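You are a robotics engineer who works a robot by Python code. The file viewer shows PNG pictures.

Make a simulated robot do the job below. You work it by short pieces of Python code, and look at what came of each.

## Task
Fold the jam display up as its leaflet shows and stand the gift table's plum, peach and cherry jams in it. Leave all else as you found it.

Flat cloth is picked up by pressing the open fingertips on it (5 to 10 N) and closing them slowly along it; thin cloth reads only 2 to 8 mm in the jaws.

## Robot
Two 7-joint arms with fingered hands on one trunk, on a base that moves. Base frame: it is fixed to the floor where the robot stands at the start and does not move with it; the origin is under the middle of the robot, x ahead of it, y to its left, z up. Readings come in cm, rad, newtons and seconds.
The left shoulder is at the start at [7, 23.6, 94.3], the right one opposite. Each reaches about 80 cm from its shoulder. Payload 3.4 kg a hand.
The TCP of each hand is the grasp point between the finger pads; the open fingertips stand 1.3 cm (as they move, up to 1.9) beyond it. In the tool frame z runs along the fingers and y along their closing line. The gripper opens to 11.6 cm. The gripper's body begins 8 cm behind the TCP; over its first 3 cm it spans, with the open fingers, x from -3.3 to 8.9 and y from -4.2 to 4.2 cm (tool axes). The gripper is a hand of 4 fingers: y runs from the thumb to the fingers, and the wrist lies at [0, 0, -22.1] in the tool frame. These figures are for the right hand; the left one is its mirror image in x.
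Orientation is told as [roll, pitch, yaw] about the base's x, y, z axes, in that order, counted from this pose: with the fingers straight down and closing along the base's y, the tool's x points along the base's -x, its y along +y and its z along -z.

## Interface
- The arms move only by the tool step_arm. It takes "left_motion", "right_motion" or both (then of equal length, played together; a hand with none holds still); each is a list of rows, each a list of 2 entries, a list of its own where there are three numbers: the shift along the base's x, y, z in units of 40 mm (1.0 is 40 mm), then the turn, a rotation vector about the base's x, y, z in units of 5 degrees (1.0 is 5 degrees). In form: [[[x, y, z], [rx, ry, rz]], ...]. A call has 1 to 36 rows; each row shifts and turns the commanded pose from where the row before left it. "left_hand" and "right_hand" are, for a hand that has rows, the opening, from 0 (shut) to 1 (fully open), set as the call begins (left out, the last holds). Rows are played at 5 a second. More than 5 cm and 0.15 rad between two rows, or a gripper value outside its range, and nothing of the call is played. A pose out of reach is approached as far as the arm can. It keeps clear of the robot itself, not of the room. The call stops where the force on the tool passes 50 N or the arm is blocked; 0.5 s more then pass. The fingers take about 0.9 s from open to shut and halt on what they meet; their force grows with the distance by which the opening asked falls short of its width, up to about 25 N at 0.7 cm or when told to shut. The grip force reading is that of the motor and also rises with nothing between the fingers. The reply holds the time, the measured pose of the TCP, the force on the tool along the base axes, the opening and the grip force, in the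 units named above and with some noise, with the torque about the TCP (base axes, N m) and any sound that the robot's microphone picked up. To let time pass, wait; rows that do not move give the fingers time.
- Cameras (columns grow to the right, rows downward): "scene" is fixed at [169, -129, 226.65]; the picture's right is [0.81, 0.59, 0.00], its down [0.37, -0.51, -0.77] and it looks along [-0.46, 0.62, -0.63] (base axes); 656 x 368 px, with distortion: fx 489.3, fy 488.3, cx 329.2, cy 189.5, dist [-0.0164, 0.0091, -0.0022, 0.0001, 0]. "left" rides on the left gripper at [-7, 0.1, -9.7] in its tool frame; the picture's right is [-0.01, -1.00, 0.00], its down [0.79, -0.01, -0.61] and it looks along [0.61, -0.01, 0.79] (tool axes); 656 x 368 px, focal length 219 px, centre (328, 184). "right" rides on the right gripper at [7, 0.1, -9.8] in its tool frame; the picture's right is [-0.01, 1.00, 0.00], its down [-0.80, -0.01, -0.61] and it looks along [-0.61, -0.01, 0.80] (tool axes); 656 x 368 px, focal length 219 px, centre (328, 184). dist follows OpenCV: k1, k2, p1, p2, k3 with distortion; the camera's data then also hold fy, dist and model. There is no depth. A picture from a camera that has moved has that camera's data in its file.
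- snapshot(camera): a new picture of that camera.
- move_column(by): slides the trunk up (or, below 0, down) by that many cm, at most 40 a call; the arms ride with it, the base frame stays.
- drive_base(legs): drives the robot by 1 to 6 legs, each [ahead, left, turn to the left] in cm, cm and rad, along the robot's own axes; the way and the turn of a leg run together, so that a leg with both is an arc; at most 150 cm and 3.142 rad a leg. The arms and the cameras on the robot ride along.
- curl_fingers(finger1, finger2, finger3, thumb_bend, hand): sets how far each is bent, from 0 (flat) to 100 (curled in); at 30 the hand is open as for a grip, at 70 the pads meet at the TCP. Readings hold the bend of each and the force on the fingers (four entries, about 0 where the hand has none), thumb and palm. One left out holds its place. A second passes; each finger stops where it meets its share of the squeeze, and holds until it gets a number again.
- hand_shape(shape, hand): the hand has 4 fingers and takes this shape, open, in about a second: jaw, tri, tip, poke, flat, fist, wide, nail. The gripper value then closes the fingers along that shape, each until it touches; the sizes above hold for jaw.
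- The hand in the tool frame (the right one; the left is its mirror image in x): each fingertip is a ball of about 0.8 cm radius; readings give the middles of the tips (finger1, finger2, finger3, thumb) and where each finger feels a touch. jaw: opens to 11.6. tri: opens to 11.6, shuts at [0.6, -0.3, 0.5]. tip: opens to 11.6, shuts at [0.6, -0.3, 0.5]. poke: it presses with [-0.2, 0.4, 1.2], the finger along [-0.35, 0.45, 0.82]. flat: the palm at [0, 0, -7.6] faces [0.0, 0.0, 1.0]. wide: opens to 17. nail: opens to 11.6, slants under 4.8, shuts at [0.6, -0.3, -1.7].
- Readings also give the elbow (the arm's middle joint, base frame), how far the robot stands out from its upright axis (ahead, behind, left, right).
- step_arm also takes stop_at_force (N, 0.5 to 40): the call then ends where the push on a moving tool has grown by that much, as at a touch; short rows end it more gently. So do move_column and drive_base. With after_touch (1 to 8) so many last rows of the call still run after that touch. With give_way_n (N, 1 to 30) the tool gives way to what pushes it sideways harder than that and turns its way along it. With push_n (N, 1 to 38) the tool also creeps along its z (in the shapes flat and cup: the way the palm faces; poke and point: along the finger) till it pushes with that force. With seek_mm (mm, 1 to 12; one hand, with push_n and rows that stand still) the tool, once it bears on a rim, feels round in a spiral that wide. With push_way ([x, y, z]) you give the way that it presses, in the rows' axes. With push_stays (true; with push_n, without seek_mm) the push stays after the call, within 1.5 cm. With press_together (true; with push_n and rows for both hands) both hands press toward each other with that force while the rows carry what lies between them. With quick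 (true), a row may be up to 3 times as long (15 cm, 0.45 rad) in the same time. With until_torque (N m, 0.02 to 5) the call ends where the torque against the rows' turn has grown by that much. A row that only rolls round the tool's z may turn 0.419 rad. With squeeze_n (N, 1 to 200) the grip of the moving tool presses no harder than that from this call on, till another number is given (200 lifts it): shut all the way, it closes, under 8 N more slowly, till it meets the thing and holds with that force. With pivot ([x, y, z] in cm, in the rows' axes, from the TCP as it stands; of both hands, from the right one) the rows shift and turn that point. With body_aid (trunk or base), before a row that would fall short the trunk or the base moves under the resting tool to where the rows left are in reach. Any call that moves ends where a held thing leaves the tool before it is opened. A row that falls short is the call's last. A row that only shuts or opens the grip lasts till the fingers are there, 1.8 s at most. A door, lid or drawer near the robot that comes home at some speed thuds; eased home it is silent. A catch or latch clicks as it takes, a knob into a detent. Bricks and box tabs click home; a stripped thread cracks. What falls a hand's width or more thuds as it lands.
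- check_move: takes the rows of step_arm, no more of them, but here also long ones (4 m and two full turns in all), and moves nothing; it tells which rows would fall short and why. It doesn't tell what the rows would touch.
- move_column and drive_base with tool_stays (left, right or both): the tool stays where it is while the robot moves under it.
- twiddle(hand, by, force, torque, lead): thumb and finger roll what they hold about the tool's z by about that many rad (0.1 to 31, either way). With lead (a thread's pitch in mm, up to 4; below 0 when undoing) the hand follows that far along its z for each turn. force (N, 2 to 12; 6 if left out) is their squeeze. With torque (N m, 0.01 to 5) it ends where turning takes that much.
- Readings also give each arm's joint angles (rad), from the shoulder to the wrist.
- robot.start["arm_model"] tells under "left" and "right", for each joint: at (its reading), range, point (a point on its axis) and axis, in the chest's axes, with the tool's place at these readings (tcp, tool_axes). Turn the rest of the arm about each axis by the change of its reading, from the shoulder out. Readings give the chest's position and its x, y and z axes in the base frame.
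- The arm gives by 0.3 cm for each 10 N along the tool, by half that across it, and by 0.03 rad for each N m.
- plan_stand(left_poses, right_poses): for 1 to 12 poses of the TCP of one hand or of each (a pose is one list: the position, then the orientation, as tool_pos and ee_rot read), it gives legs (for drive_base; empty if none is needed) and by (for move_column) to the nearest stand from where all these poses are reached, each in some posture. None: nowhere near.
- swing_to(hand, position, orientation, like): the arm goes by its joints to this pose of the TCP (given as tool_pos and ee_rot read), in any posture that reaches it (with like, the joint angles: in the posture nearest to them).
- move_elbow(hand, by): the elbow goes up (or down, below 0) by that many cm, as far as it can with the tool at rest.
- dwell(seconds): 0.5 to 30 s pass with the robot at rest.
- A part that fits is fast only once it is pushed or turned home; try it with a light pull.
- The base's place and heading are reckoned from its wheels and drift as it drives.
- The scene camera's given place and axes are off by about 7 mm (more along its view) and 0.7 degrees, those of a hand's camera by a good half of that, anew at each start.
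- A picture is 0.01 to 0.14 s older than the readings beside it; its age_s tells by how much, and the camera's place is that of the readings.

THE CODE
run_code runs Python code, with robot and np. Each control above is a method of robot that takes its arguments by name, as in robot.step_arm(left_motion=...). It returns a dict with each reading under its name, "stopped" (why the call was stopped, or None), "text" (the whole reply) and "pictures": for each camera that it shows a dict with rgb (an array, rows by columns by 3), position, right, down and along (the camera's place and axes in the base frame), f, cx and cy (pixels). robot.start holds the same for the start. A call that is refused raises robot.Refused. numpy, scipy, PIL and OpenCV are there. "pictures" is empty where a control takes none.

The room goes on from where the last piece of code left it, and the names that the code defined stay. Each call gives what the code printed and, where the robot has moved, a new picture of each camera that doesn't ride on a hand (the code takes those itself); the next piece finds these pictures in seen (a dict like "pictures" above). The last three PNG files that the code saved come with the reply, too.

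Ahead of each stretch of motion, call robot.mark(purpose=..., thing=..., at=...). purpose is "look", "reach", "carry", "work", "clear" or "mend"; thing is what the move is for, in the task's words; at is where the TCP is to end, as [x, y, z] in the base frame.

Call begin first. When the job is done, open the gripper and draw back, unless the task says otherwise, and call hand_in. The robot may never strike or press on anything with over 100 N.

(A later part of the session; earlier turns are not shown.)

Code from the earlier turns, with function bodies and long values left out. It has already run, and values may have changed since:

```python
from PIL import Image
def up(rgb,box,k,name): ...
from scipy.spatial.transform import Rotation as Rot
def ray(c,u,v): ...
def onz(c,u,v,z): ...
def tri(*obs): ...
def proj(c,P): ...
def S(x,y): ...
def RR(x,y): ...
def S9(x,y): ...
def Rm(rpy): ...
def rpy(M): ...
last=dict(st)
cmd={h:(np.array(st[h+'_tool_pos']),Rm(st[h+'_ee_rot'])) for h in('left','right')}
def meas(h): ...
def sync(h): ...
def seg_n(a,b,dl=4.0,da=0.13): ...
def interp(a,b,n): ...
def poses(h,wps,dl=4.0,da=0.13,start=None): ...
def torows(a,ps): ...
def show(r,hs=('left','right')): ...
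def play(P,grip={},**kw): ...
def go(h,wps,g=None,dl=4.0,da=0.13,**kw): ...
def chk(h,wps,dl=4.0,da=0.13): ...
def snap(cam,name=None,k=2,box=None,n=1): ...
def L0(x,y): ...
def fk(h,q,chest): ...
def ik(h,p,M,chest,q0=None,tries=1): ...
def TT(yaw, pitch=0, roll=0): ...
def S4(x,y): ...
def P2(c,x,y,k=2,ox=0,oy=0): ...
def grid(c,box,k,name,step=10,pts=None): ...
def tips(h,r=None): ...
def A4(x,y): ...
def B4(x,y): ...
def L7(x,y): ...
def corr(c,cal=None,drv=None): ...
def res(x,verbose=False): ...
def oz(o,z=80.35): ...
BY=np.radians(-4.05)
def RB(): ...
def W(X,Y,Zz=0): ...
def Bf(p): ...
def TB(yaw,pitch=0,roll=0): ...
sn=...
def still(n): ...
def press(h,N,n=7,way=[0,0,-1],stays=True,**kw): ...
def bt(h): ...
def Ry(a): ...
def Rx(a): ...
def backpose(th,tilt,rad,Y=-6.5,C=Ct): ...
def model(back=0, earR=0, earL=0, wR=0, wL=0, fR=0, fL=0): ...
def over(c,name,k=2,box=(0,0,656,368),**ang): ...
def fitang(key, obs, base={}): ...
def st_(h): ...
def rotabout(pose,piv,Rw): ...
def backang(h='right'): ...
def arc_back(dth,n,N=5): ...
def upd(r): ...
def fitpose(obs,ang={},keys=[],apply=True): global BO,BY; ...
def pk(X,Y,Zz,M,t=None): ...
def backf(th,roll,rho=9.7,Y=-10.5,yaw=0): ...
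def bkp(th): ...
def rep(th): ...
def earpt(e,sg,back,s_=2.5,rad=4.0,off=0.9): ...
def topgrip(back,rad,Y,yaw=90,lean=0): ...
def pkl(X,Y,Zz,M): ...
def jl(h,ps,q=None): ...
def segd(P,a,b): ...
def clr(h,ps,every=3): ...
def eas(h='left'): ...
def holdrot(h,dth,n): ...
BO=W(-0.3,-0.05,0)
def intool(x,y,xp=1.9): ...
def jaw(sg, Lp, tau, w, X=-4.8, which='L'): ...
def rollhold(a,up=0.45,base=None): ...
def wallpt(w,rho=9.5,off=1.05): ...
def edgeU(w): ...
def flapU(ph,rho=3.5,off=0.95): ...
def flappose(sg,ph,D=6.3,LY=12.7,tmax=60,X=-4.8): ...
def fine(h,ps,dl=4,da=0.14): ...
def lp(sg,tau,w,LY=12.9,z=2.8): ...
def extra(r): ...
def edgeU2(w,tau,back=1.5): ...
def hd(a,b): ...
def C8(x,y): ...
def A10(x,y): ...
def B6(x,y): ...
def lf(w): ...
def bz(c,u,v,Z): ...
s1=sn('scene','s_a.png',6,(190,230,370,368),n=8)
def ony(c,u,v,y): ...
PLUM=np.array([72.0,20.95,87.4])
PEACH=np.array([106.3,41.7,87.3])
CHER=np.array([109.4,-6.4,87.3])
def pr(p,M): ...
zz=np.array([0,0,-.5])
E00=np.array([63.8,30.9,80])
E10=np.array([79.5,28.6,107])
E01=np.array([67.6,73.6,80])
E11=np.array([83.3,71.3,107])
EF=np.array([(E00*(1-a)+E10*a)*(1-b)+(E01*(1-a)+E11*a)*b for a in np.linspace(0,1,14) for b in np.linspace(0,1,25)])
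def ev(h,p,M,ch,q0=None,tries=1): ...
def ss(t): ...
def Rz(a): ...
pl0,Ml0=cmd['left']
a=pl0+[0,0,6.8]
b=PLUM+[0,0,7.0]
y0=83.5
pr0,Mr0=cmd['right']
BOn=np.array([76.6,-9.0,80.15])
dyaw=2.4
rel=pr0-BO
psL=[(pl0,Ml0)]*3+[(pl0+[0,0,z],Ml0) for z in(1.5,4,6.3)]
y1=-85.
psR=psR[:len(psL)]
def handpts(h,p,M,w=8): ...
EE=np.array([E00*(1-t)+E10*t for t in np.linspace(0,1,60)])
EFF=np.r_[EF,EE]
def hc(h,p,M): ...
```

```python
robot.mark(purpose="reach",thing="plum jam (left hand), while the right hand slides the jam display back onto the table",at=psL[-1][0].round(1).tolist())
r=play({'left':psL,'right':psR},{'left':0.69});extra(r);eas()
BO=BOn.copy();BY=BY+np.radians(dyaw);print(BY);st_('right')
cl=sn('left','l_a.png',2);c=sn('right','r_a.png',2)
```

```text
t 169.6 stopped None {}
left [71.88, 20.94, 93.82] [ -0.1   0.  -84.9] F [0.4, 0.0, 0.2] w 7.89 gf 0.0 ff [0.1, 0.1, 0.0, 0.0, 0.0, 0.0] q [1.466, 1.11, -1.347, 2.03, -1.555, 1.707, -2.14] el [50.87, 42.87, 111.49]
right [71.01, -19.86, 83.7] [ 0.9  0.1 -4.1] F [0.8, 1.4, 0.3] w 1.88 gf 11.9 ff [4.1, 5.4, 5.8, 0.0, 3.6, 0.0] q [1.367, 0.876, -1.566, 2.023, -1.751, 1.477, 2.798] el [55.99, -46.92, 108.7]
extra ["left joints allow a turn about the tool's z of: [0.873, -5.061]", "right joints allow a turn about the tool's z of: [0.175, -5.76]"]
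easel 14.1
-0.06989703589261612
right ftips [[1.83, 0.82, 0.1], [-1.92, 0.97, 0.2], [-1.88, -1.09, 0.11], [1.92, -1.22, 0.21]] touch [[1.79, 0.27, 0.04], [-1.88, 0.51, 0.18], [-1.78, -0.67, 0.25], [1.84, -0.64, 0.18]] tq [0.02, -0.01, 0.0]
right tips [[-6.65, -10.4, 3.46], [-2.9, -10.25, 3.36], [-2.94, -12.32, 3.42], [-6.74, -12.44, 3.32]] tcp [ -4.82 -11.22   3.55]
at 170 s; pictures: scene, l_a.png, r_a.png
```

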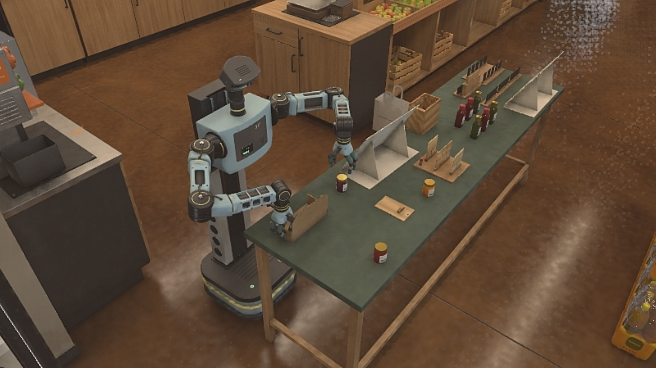

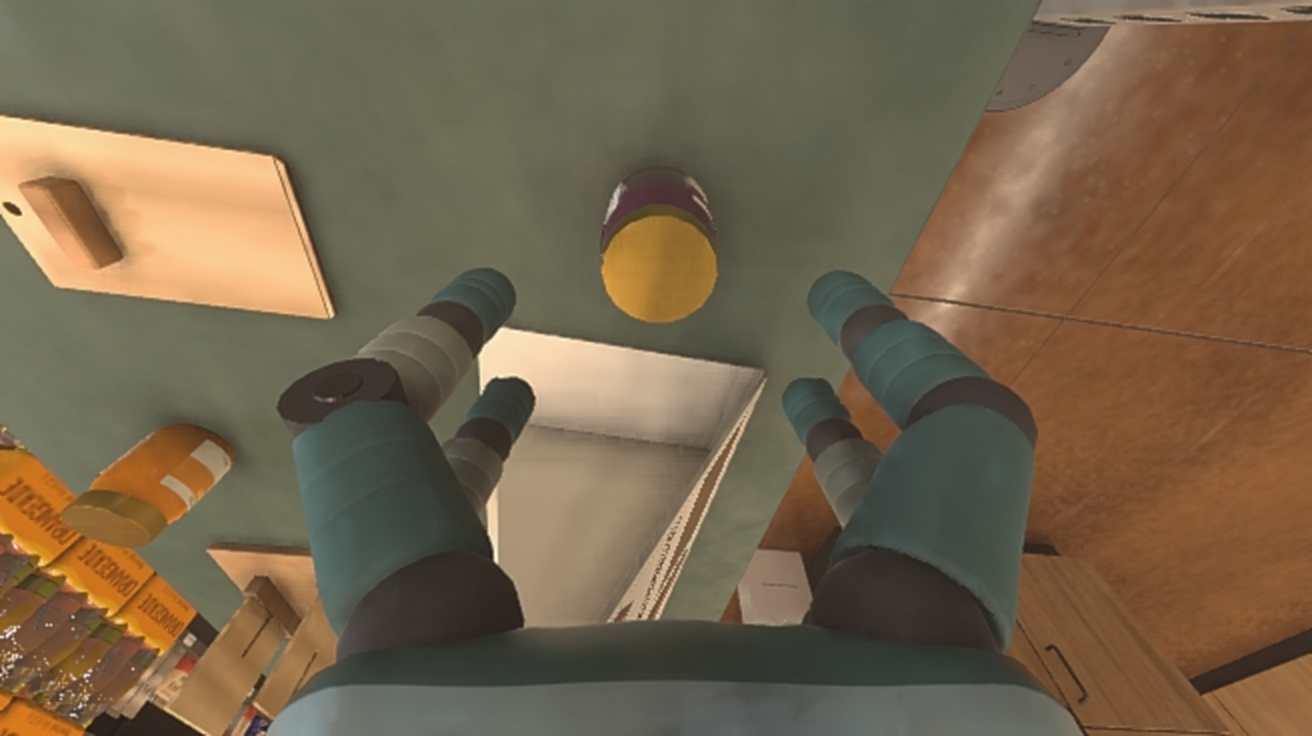

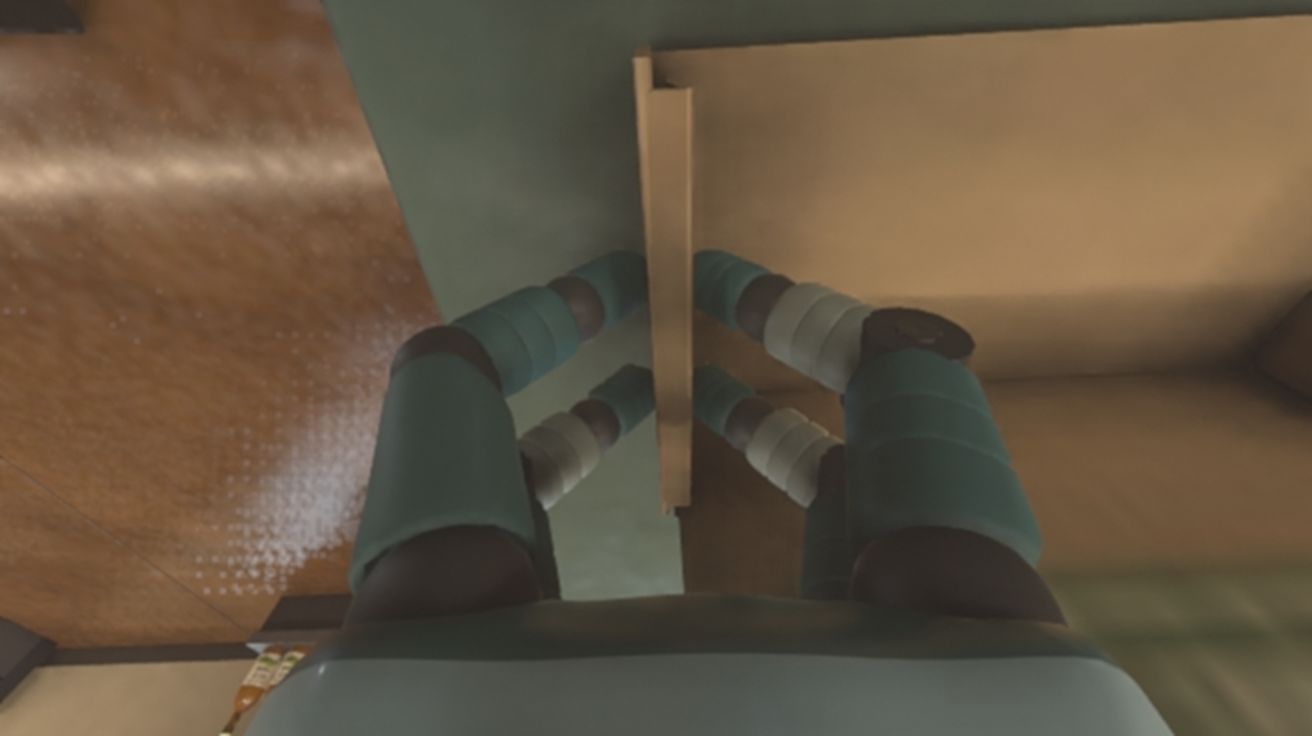

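```python
up(cl['rgb'],(280,70,380,175),8,'l_b.png');up(cl['rgb'],(20,195,130,285),8,'l_c.png')
def circ(P):
    P=np.array(P)[:,:2];A=np.c_[2*P,np.ones(len(P))];x=np.linalg.lstsq(A,(P**2).sum(1),rcond=None)[0];R_=np.sqrt(x[2]+x[0]**2+x[1]**2)
    return x[:2].round(2),round(R_,2),round(float(np.std(np.linalg.norm(P-x[:2],axis=1))),2)
for z in(87.0,87.4,87.8):
    print(z,circ([onz(*P2(cl,x,y),z) for x,y in((601,268),(718,270),(660,215),(660,323),(617,305),(702,305),(620,229),(700,230))]))
print('bottom near',onz(*P2(cl,660,166),80.3).round(2))
print(tri(P2(cl,660,269),P2(s1,110,686,5,320,40)))
for n,(u,v,Z) in dict(top_out=(634,57,5.65),flaptop=(692,88,5.65),rear_top_out=(661,513,5.65),rear_flaptop=(691,505,5.65),fe1=(700,47,.1),fe2=(1300,15,.1),bk1=(990,379,.1),bk2=(1240,368,.1)).items(): print(n,Bf(onz(*P2(c,u,v),BO[2]+Z)).round(2))
print('easel',onz(*P2(cl,765,371),80.3).round(1),onz(*P2(cl,500,328),80.3).round(1))
```

```text
87.0 (array([71.64, 20.9 ]), np.float64(2.38), 0.02)
87.4 (array([71.67, 20.72]), np.float64(2.33), 0.02)
87.8 (array([71.69, 20.53]), np.float64(2.27), 0.01)
bottom near [71.83 18.27 80.3 ]
(array([71.74, 20.54, 87.59]), [0.1, 0.1])
top_out [-11.57 -11.86   5.65]
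flaptop [-11.17 -11.02   5.65]
rear_top_out [ -0.41 -11.6    5.65]
rear_flaptop [ -0.77 -10.71   5.65]
fe1 [-11.51 -10.36   0.1 ]
fe2 [-11.88   4.13   0.1 ]
bk1 [-0.62  1.7   0.1 ]
bk2 [-0.85 11.57  0.1 ]
easel [63.5 30.4 80.3] [80.9 28.6 80.3]
at 170 s; pictures: l_b.png, l_c.png
```

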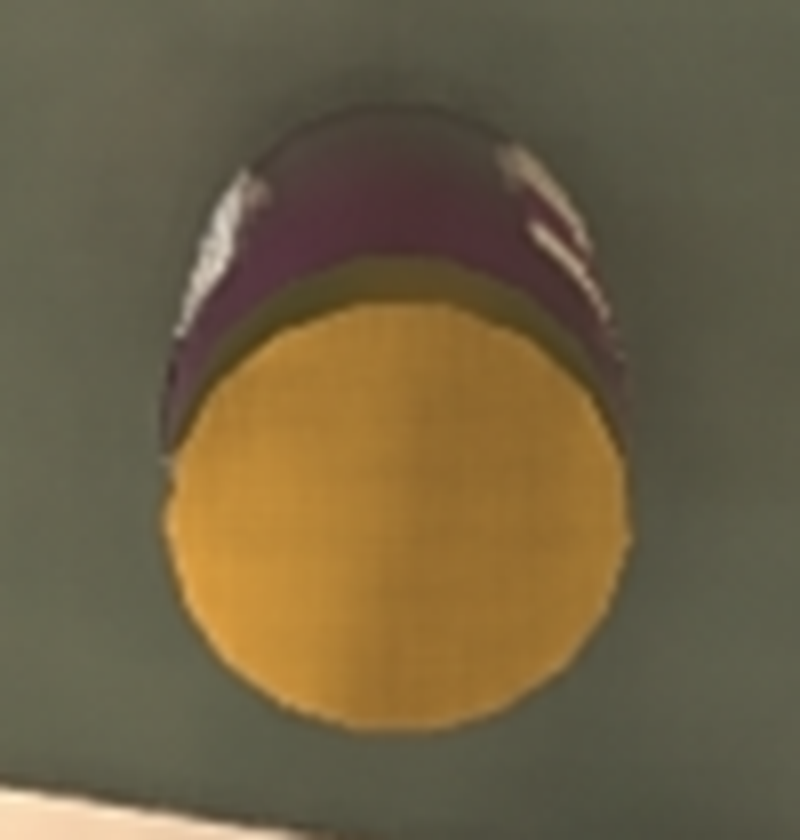

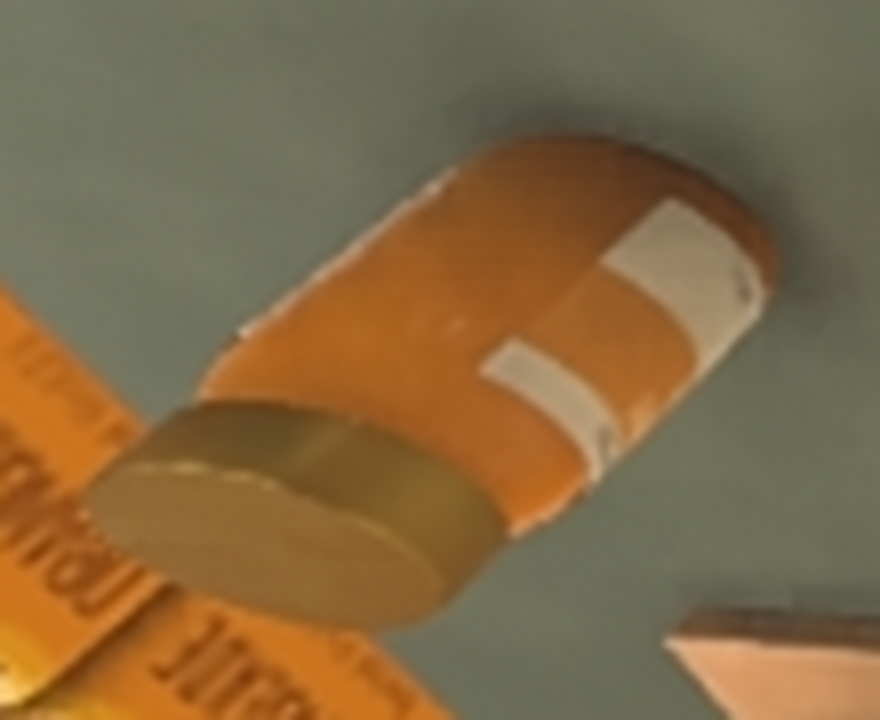

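```python
BO=W(-0.3,0.28,0);BY=BY+np.radians(1.4);print(BO,np.degrees(BY))
PLUM=np.array([71.72,20.75,87.4]);G=np.array([71.72,20.75,84.7])
robot.mark(purpose="reach",thing="plum jam",at=G.tolist())
r=go('left',[(G+[0,0,5.5],TT(-86),1),(G+[0,0,0.8],TT(-87),2),(G,TT(-87),1)],0.69)
r=play({'left':[cmd['left']]*3},{'left':0.0},squeeze_n=15);extra(r);st_('left');eas()
cl=sn('left','l_a.png',2)
```

```text
[76.32028778 -8.69973166 80.15      ] -2.6048051571213344
t 171.0 stopped None {}
left [71.53, 20.57, 84.13] [ -0.1  -0.1 -87. ] F [0.5, 0.5, 0.1] w 7.89 gf 0.1 ff [0.0, 0.0, 0.0, 0.1, 0.0, 0.0] q [1.332, 1.108, -1.497, 2.023, -1.73, 1.491, -2.175] el [50.96, 43.08, 109.47]
t 173.5 stopped None {}
left [71.57, 20.54, 84.09] [ -0.1  -0.1 -87. ] F [1.3, -0.1, 0.4] w 3.12 gf 10.5 ff [7.9, 8.7, 9.8, 0.0, 6.8, 0.1] q [1.332, 1.107, -1.499, 2.021, -1.731, 1.491, -2.175] el [50.87, 42.77, 109.31]
extra ["left joints allow a turn about the tool's z of: [0.698, -5.236]"]
left ftips [[-1.88, 2.17, 0.35], [1.91, 2.97, 0.41], [1.95, -2.59, 0.46], [-1.92, -1.9, 0.36]] touch [[-1.54, 1.8, 0.52], [1.69, 2.36, 0.45], [1.57, -2.22, 0.53], [-1.55, -1.55, 0.39]] tq [0.02, -0.03, 0.0]
left tips [[-3.73, 27.33, 3.59], [-3.3, 31.18, 3.53], [-8.84, 30.68, 3.48], [-7.78, 26.9, 3.58]] tcp [-6.07 28.99  3.94]
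easel 10.4
at 174 s; pictures: scene, l_a.png
```

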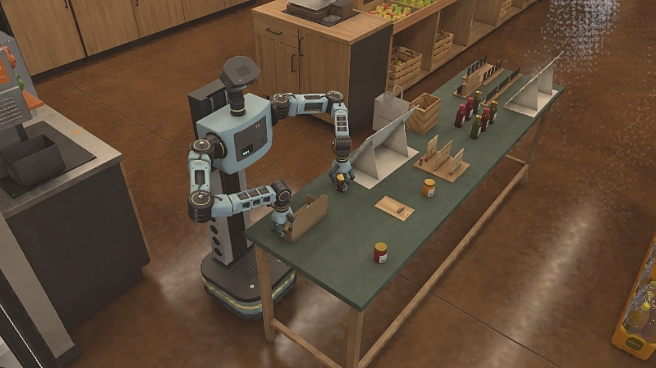

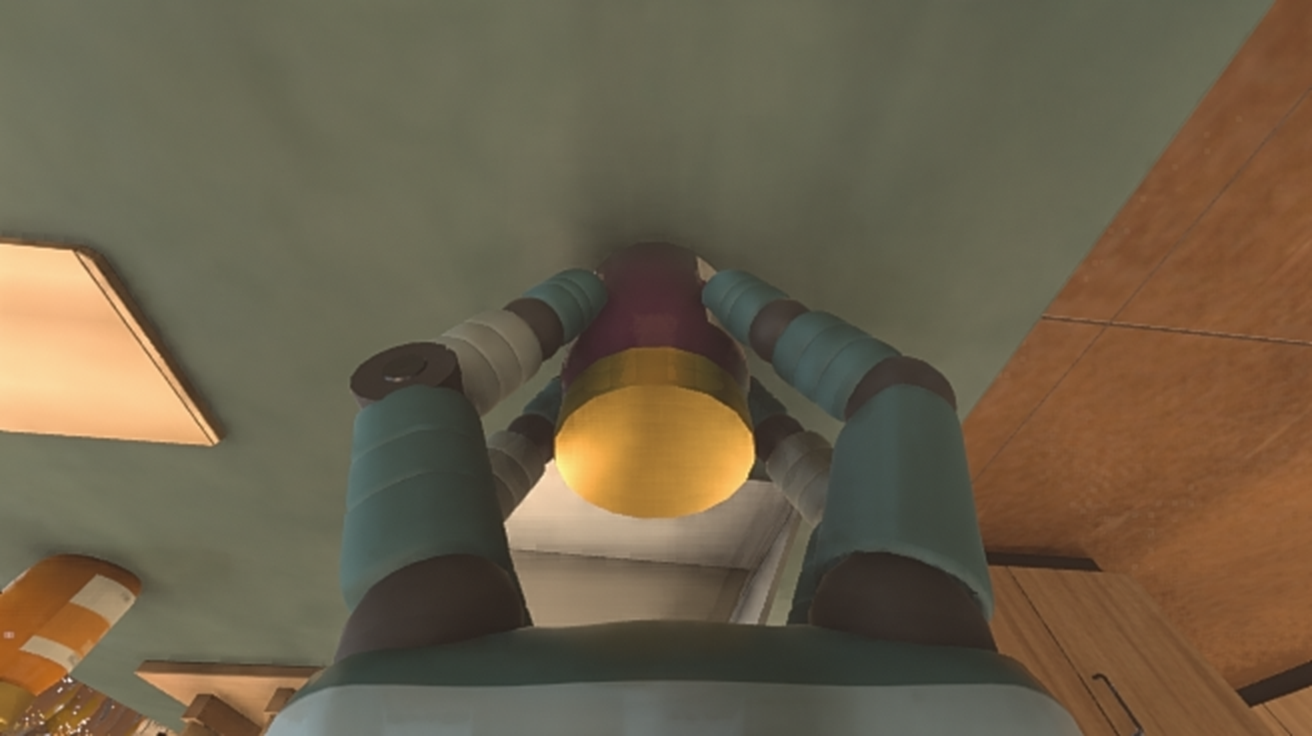

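```python
def jarc(h):
    T=np.array(last[h+'_fingertips']);c_,R_,e=circ(T);return np.array([c_[0],c_[1],0.]),R_,e
def spline(P,n):
    from scipy.interpolate import PchipInterpolator
    P=np.array(P,float);d=np.r_[0,np.cumsum(np.linalg.norm(np.diff(P,axis=0),axis=1))];f=PchipInterpolator(d,P)
    t=np.linspace(0,1,n+1)[1:];return f((0.5*ss(t)+0.5*t)*d[-1])
def slerp(A,B,t): return Rot.from_rotvec(Rot.from_matrix(B@A.T).as_rotvec()*t).as_matrix()@A
sync('left');jo,R_,e=jarc('left');print(jo,R_,e)
p0,M0=cmd['left'];Mp=TB(-90);zg=p0[2]
T=W(-7.15,7.0,0)-Mp@jo;T[2]=zg+0.25+0.7
P=spline([p0,p0+[0,-.3,3],p0+[-.3,-3.5,7],T+[.3,9,7.6],T+[0,1.5,7.0],T+[0,0,4.2],T],17)
ps=[(p,slerp(M0,Mp,ss((i+1)/14 if i<14 else 1))) for i,p in enumerate(P)]
print(Bf(P).round(1).tolist());print(robot.check_move(left_motion=torows(cmd['left'],ps))['text'])
robot.mark(purpose="carry",thing="plum jam",at=T.round(1).tolist())
r=play({'left':ps});extra(r);st_('left');print(jarc('left'))
cl=sn('left','l_a.png',2);c=sn('right','r_a.png',2)
```

```text
[0.48 0.16 0.  ] 3.13 0.03
[[-6.1, 28.9, 5.1], [-6.1, 28.8, 6.6], [-6.1, 28.3, 8.1], [-6.1, 27.0, 9.9], [-6.2, 25.3, 11.0], [-6.5, 23.4, 11.6], [-6.8, 21.1, 12.0], [-7.2, 18.5, 12.3], [-7.4, 16.0, 12.5], [-7.4, 13.5, 12.5], [-7.4, 10.8, 12.3], [-7.4, 8.7, 12.0], [-7.3, 7.3, 11.2], [-7.3, 6.5, 9.2], [-7.3, 6.5, 7.5], [-7.3, 6.5, 6.1], [-7.3, 6.5, 4.9]]
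every row is in reach
left fingertips at the last pose, as now bent (base frame): [[71.6, -3.7, 84.6], [72.4, 0.1, 84.6], [66.9, 0.3, 84.5], [67.5, -3.5, 84.6]]
t 177.6 stopped None {}
left [69.61, -1.8, 85.1] [  0.    0.1 -92.5] F [0.3, -0.4, -2.3] w 3.13 gf 15.0 ff [12.4, 13.5, 15.6, 0.1, 11.5, 0.0] q [1.379, 0.407, -1.548, 1.843, -1.758, 1.567, -1.752] el [62.15, 28.12, 108.16]
extra ["left joints allow a turn about the tool's z of: [1.222, -4.887]"]
left ftips [[-1.92, 2.11, 0.43], [1.91, 2.79, 0.39], [1.89, -2.62, 0.48], [-1.87, -1.83, 0.28]] touch [[-1.51, 1.78, 0.4], [1.71, 2.39, 0.39], [1.6, -2.2, 0.44], [-1.47, -1.56, 0.38]] tq [-0.02, 0.04, 0.0]
left tips [[-4.9, 4.67, 4.52], [-4.23, 8.5, 4.56], [-9.64, 8.47, 4.47], [-8.84, 4.71, 4.67]] tcp [-7.02  6.59  4.95]
(array([0.45, 0.12, 0.  ]), np.float64(3.07), 0.03)
at 178 s; pictures: scene, l_a.png, r_a.png
```

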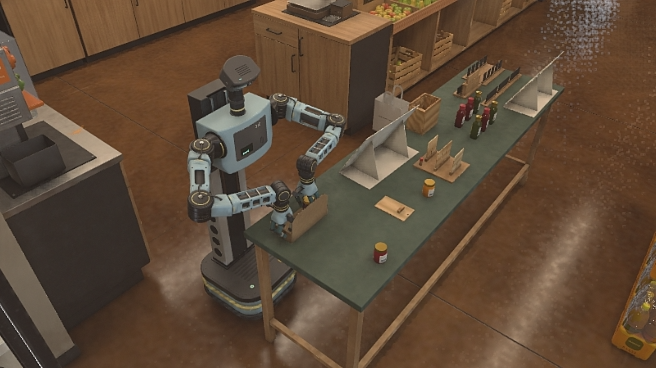

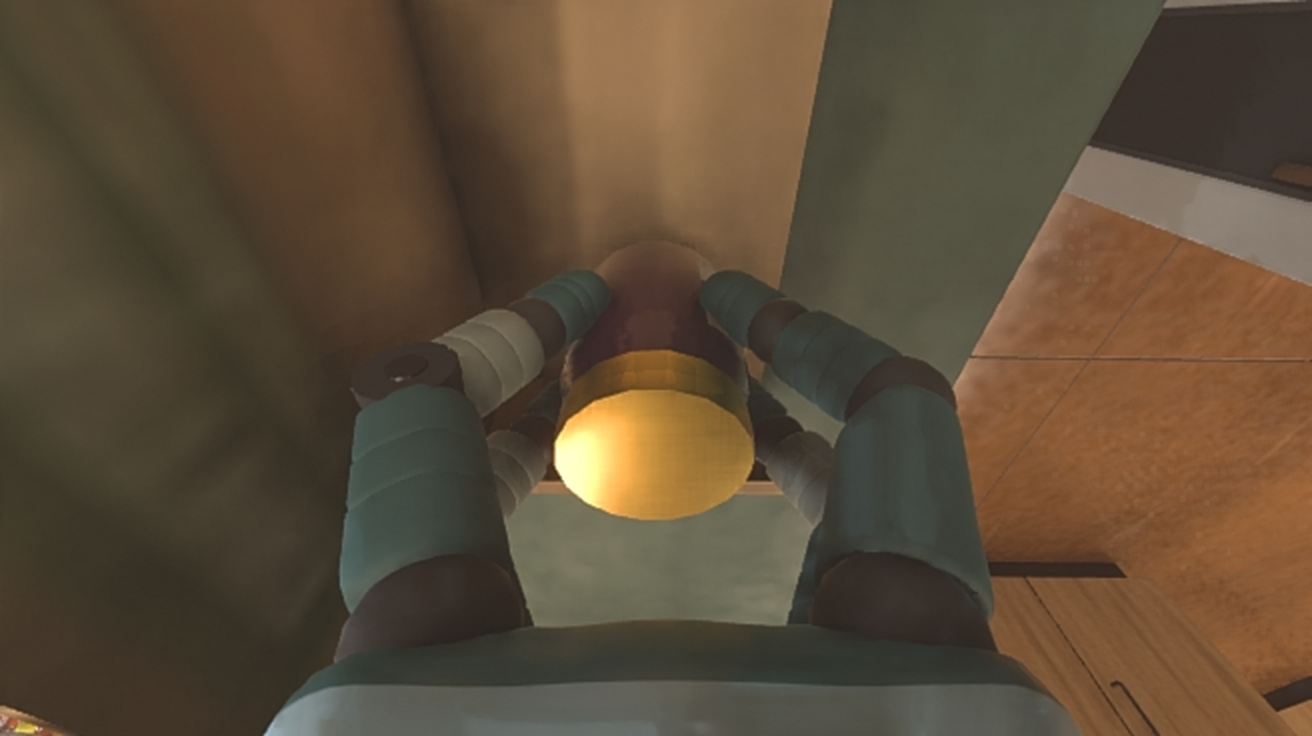

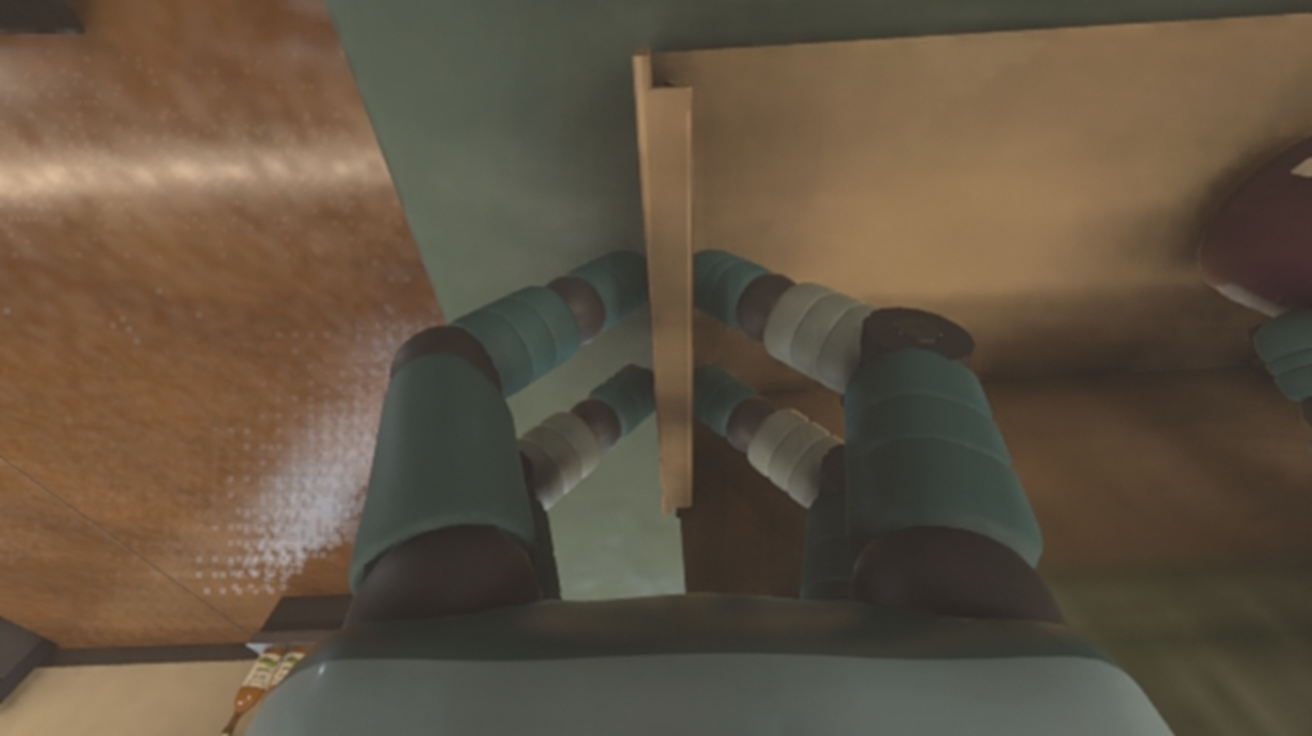

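```python
for n,(u,v,Z) in dict(f1=(832,2,.15),f2=(781,280,.15),b1=(420,65,.15),b2=(482,300,.15),wtop_in=(545,482,5.65),wtop_out=(545,494,5.65)).items(): print(n,Bf(onz(*P2(cl,u,v),BO[2]+Z)).round(2))
p0,M0=cmd['left']
ps=[(p0+RB()@np.array([-.1*min(i,2),0,0])+[0,0,-0.3*i],M0) for i in range(1,5)]
r=play({'left':ps},stop_at_force=3);extra(r);st_('left');print(last['right_ft_force'])
```

```text
f1 [-11.71  -1.83   0.15]
f2 [-11.8    6.05   0.15]
b1 [-0.57 -0.4   0.15]
b2 [-0.58  6.95  0.15]
wtop_in [-3.51 10.78  5.65]
wtop_out [-3.42 11.42  5.65]
t 179.0 stopped stopped in row 4 (left hand): the force on the tool changed by as much as was asked; the commanded pose now lies on the row's line, as far along as the tool got {}
left [69.42, -1.75, 84.44] [  0.    0.2 -92.4] F [-0.9, 0.5, 0.7] w 3.06 gf 14.9 ff [12.3, 14.8, 17.1, 0.0, 12.0, 0.0] q [1.37, 0.407, -1.559, 1.847, -1.77, 1.557, -1.749] el [62.1, 27.97, 107.66]
extra ["left joints allow a turn about the tool's z of: [1.222, -4.887]", "stopped in row 4 (left hand): the force on the tool changed by as much as was asked; the commanded pose now lies on the row's line, as far along as the tool got"]
left ftips [[-1.92, 2.11, 0.43], [1.91, 2.79, 0.39], [1.93, -2.67, 0.48], [-1.86, -1.73, 0.35]] touch [[-1.54, 1.81, 0.47], [1.62, 2.26, 0.45], [1.64, -2.18, 0.39], [-1.49, -1.48, 0.39]] tq [0.02, -0.01, 0.0]
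left tips [[-5.09, 4.72, 3.85], [-4.43, 8.55, 3.91], [-9.89, 8.55, 3.82], [-8.93, 4.76, 3.93]] tcp [-7.21  6.63  4.29]
[0.3, -0.1, -0.3]
at 179 s; pictures: scene
```

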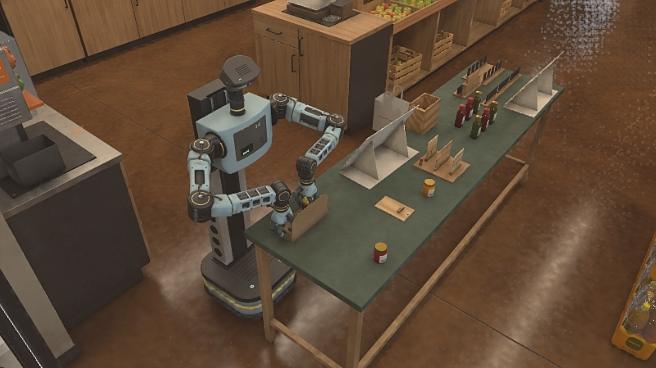

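```python
pl0,Ml0=cmd['left'];pr0,Mr0=cmd['right']
robot.mark(purpose="clear",thing="plum jam and jam display",at=(pl0+[0,0,22]).round(1).tolist())
r=play({'left':[(pl0+RB()@np.array([-.1,0,0]),Ml0)]*3,'right':[(pr0,Mr0)]*3},{'left':0.44,'right':0.34});extra(r);st_('left');st_('right')
ok=r['stopped'] is None and last['left_width']>4.4 and last['right_width']>3
if ok:
    r=upd(robot.move_column(by=22));sync('left');sync('right');show(r,['left','right']);extra(r);print(last['chest position'])
cl=sn('left','l_a.png',2);c=sn('right','r_a.png',2)
```

```text
t 180.3 stopped None {}
left [69.08, -1.69, 84.43] [  0.    0.1 -92.4] F [1.3, 0.7, 0.0] w 5.22 gf 0.1 ff [0.0, 0.0, 0.0, 0.0, 0.0, 0.0] q [1.368, 0.41, -1.56, 1.854, -1.772, 1.557, -1.744] el [62.03, 27.75, 107.84]
right [70.96, -20.01, 83.41] [ 0.9  0.1 -4.1] F [0.1, 0.5, 0.2] w 3.92 gf 0.1 ff [0.1, 0.1, 0.0, 0.0, 0.0, 0.0] q [1.363, 0.878, -1.567, 2.023, -1.756, 1.473, 2.798] el [55.76, -46.63, 109.07]
extra ["left joints allow a turn about the tool's z of: [1.222, -4.887]", "right joints allow a turn about the tool's z of: [0.175, -5.76]"]
left ftips [[-1.89, 3.35, 0.44], [1.92, 3.58, 0.39], [1.95, -3.34, 0.42], [-1.76, -3.42, 0.5]] touch None tq [0.01, 0.02, 0.01]
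left tips [[-4.2, 4.8, 3.84], [-3.98, 8.61, 3.89], [-10.9, 8.61, 3.86], [-10.97, 4.9, 3.78]] tcp [-7.55  6.67  4.28]
right ftips [[1.94, 2.71, 0.46], [-1.87, 2.71, 0.37], [-1.94, -2.69, 0.46], [1.74, -2.72, 0.47]] touch None tq [0.0, -0.01, 0.03]
right tips [[-6.71, -8.77, 2.85], [-2.9, -8.88, 2.93], [-2.97, -14.27, 2.75], [-6.65, -14.21, 2.75]] tcp [ -4.84 -11.54   3.26]
t 184.0 stopped None {}
left [69.34, -1.68, 106.3] [  0.    0.1 -92.4] F [-0.1, -0.2, -0.5] w 5.17 gf 0.1 ff [0.1, 0.1, 0.0, 0.0, 0.0, 0.0] q [1.368, 0.41, -1.555, 1.854, -1.77, 1.56, -1.745] el [62.09, 28.02, 129.67]
right [70.88, -20.07, 105.48] [ 0.9  0.1 -4.1] F [-0.2, -0.2, 0.3] w 3.93 gf 0.1 ff [0.0, 0.1, 0.1, 0.0, 0.0, 0.1] q [1.36, 0.88, -1.56, 2.026, -1.754, 1.478, 2.798] el [55.98, -46.92, 130.82]
extra []
[29.89, -4.06, 134.61]
at 184 s; pictures: scene, l_a.png, r_a.png
```

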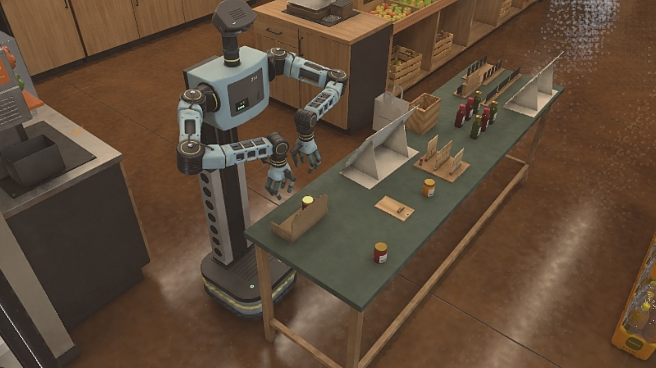

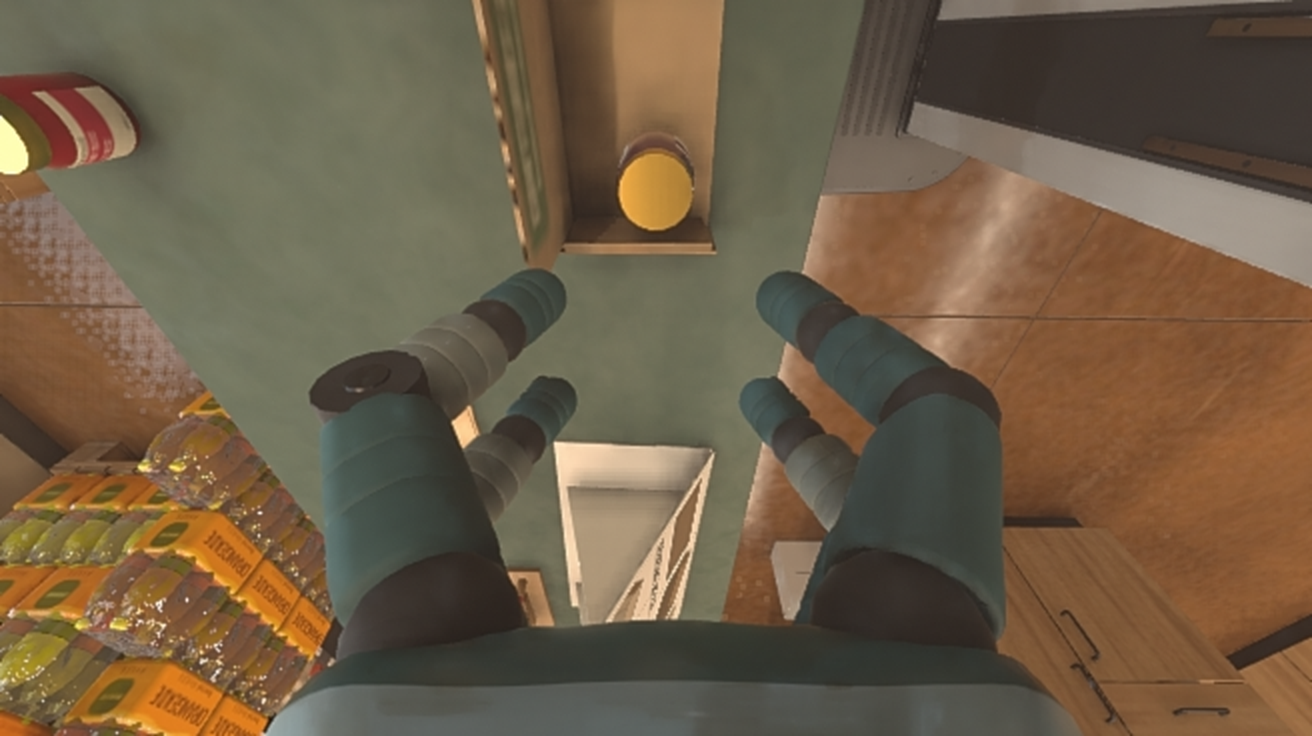

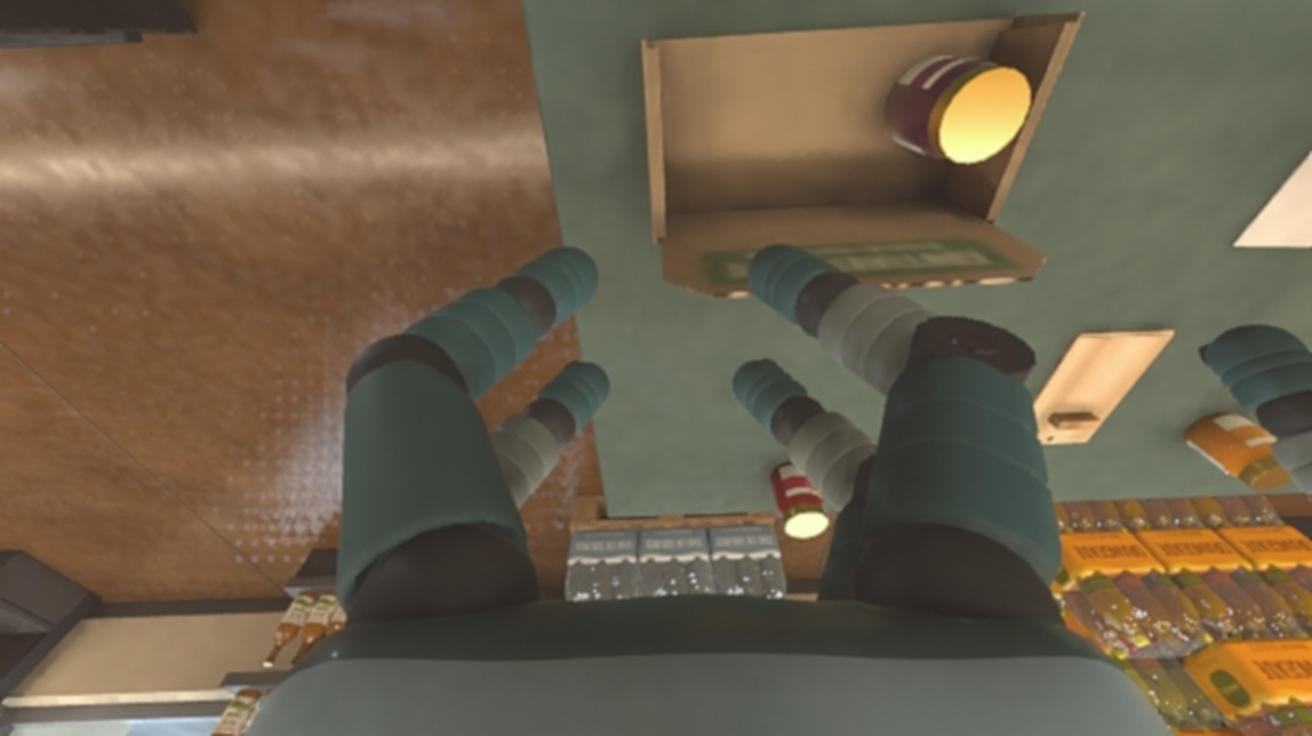

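```python
clA=sn('left',None,n=8);cA=sn('right',None,n=8);sA=sn('scene',None,n=6)
im=Image.fromarray(clA['rgb']).crop((0,25,90,100)).resize((900,750),Image.LANCZOS).rotate(90,expand=True);im.save('l_b.png')
im=Image.fromarray(cA['rgb']).crop((310,0,550,160)).resize((1200,800),Image.LANCZOS).rotate(180);im.save('r_b.png')
print('cherry',tri(P2(cA,806,523),P2(s1,305,1033,5,320,40)))
print('peach',tri(P2(cA,1270,477),P2(s1,548,712,5,320,40)))
print('plum',tri(P2(cA,985,114),P2(clA,656,191)))
for n,(u,v,Z) in dict(Rf=(642,41,5.65),Rr=(653,241,5.65),Lf=(1084,13,5.65),Lr=(993,222,5.65),bkR=(716,297,13.2),bkL=(1031,280,13.2)).items(): print(n,Bf(onz(*P2(cA,u,v),BO[2]+Z)).round(2))
for n,(u,v,Z) in dict(Lf=(716,254,5.65),Lr=(562,252,5.65)).items(): print(n,Bf(onz(*P2(clA,u,v),BO[2]+Z)).round(2))
ch=[56,6.7,134.6]
for h,p,M,n in(('left',PEACH+[0,0,-3],TT(-90),'peach'),('left',PEACH+[0,0,-3],TT(-65),'peach'),('right',CHER+[0,0,-3],TT(88),'cherry')):
    q,e,el,c_,d_=ev(h,p,M,ch);print('  ',n,e,el,c_,d_,q.round(2))
```

```text
cherry (array([109.1 ,  -6.53,  87.52]), [0.1, 0.1])
peach (array([106.2 ,  41.12,  87.7 ]), [0.09, 0.09])
plum (array([69.19, -1.96, 88.5 ]), [0.01, 0.01])
Rf [-11.33 -12.01   5.65]
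Rr [ -0.14 -11.93   5.65]
Lf [-11.55  11.58   5.65]
Lr [-0.35 11.57  5.65]
bkR [ 0.31 -8.47 13.2 ]
bkL [ 0.15  9.21 13.2 ]
Lf [-11.85  11.54   5.65]
Lr [-0.6  11.45  5.65]
   peach 0.0 [ 81.  47. 123.] 13.5 53.1 [ 1.01  0.76 -1.61  1.02 -1.72  1.01 -2.82]
   peach 0.0 [ 81.  47. 123.] 13.2 53.1 [ 0.99  0.76 -1.56  1.02 -1.75  1.02 -2.39]
   cherry 0.0 [ 86. -20. 121.] 45.5 55.5 [ 1.05  0.22 -1.63  0.78 -1.83  1.1   0.67]
at 184 s; pictures: l_b.png, r_b.png
```

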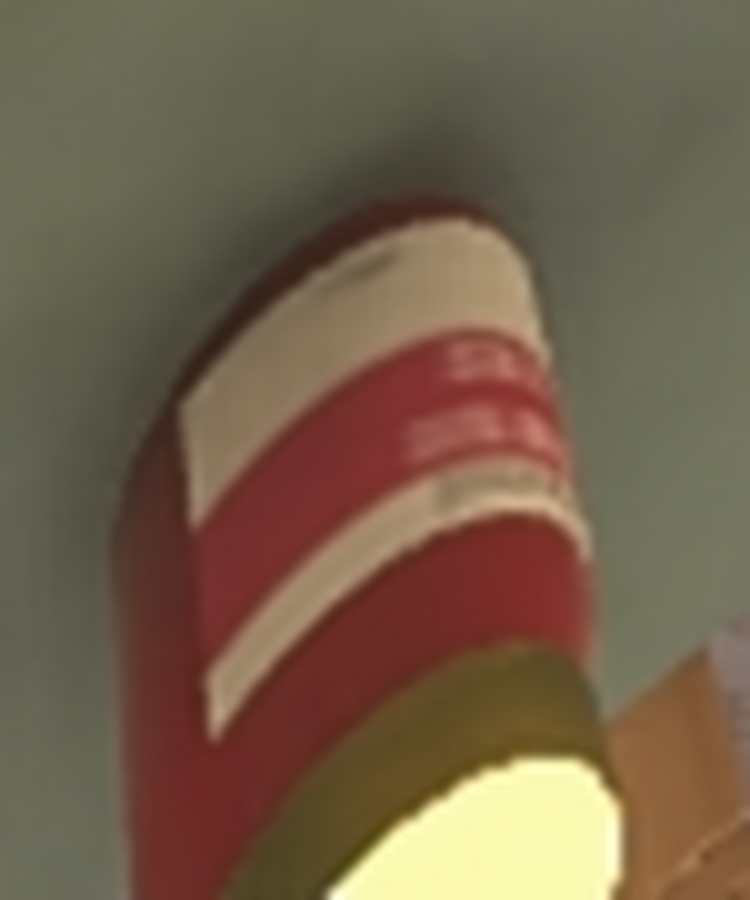

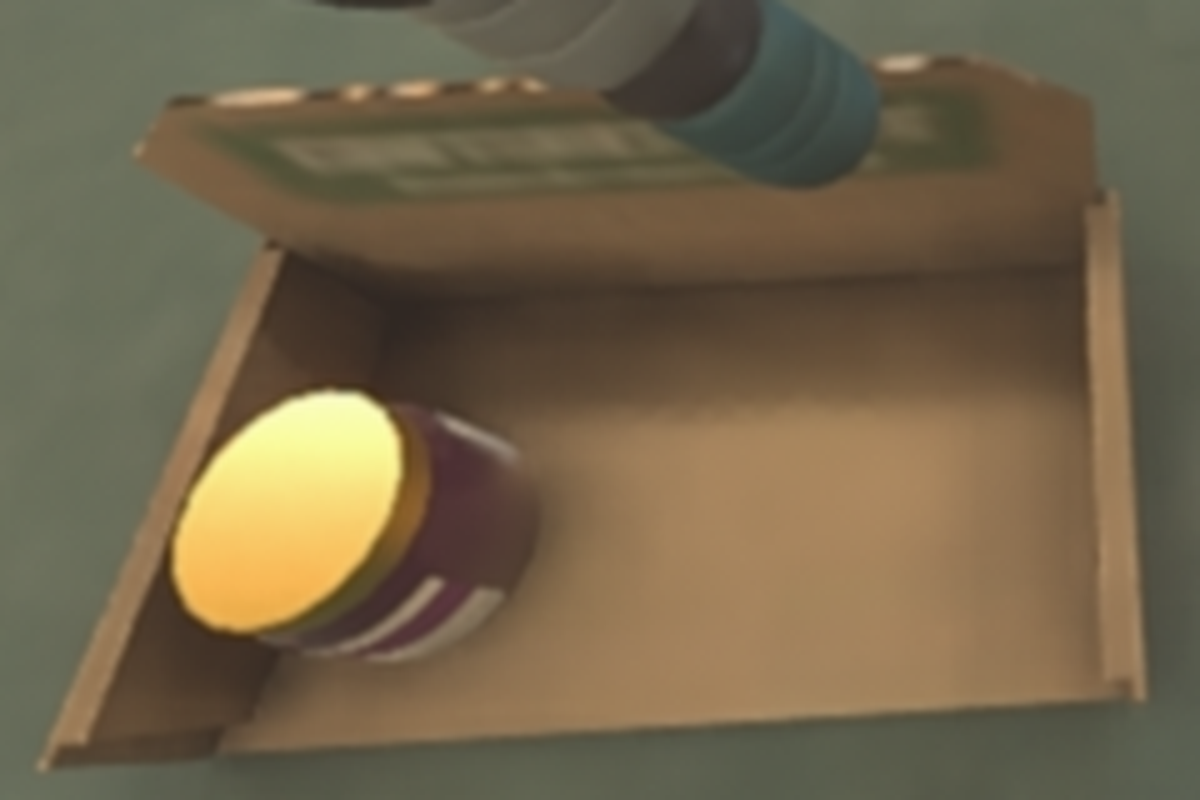

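```python
robot.mark(purpose="reach",thing="peach and cherry jams",at=[95.5,8.8,106.3])
r=upd(robot.drive_base(legs=[[3,10.5,0],[23,0,0]]));sync('left');sync('right');show(r,['left','right']);extra(r);print(last['chest position'],last['robot x, y, heading']);eas()
cl=sn('left','l_a.png',2);c=sn('right','r_a.png',2)
```

```text
t 186.9 stopped None {}
left [95.16, 9.2, 106.48] [  0.2   0.1 -92.4] F [0.4, 0.6, 0.0] w 5.17 gf 0.2 ff [0.0, 0.1, 0.0, 0.1, 0.1, 0.1] q [1.37, 0.412, -1.555, 1.859, -1.77, 1.562, -1.74] el [88.14, 38.79, 129.5]
right [96.92, -9.05, 105.7] [ 0.9 -0.1 -4. ] F [0.2, -0.2, -0.6] w 3.93 gf 0.1 ff [0.0, 0.0, 0.1, 0.0, 0.1, 0.0] q [1.361, 0.881, -1.56, 2.03, -1.754, 1.48, 2.8] el [82.26, -35.94, 130.79]
extra []
[55.73, 6.74, 134.73] [55.49, 6.9, 0.006]
easel 23.7
at 187 s; pictures: scene, l_a.png, r_a.png
```

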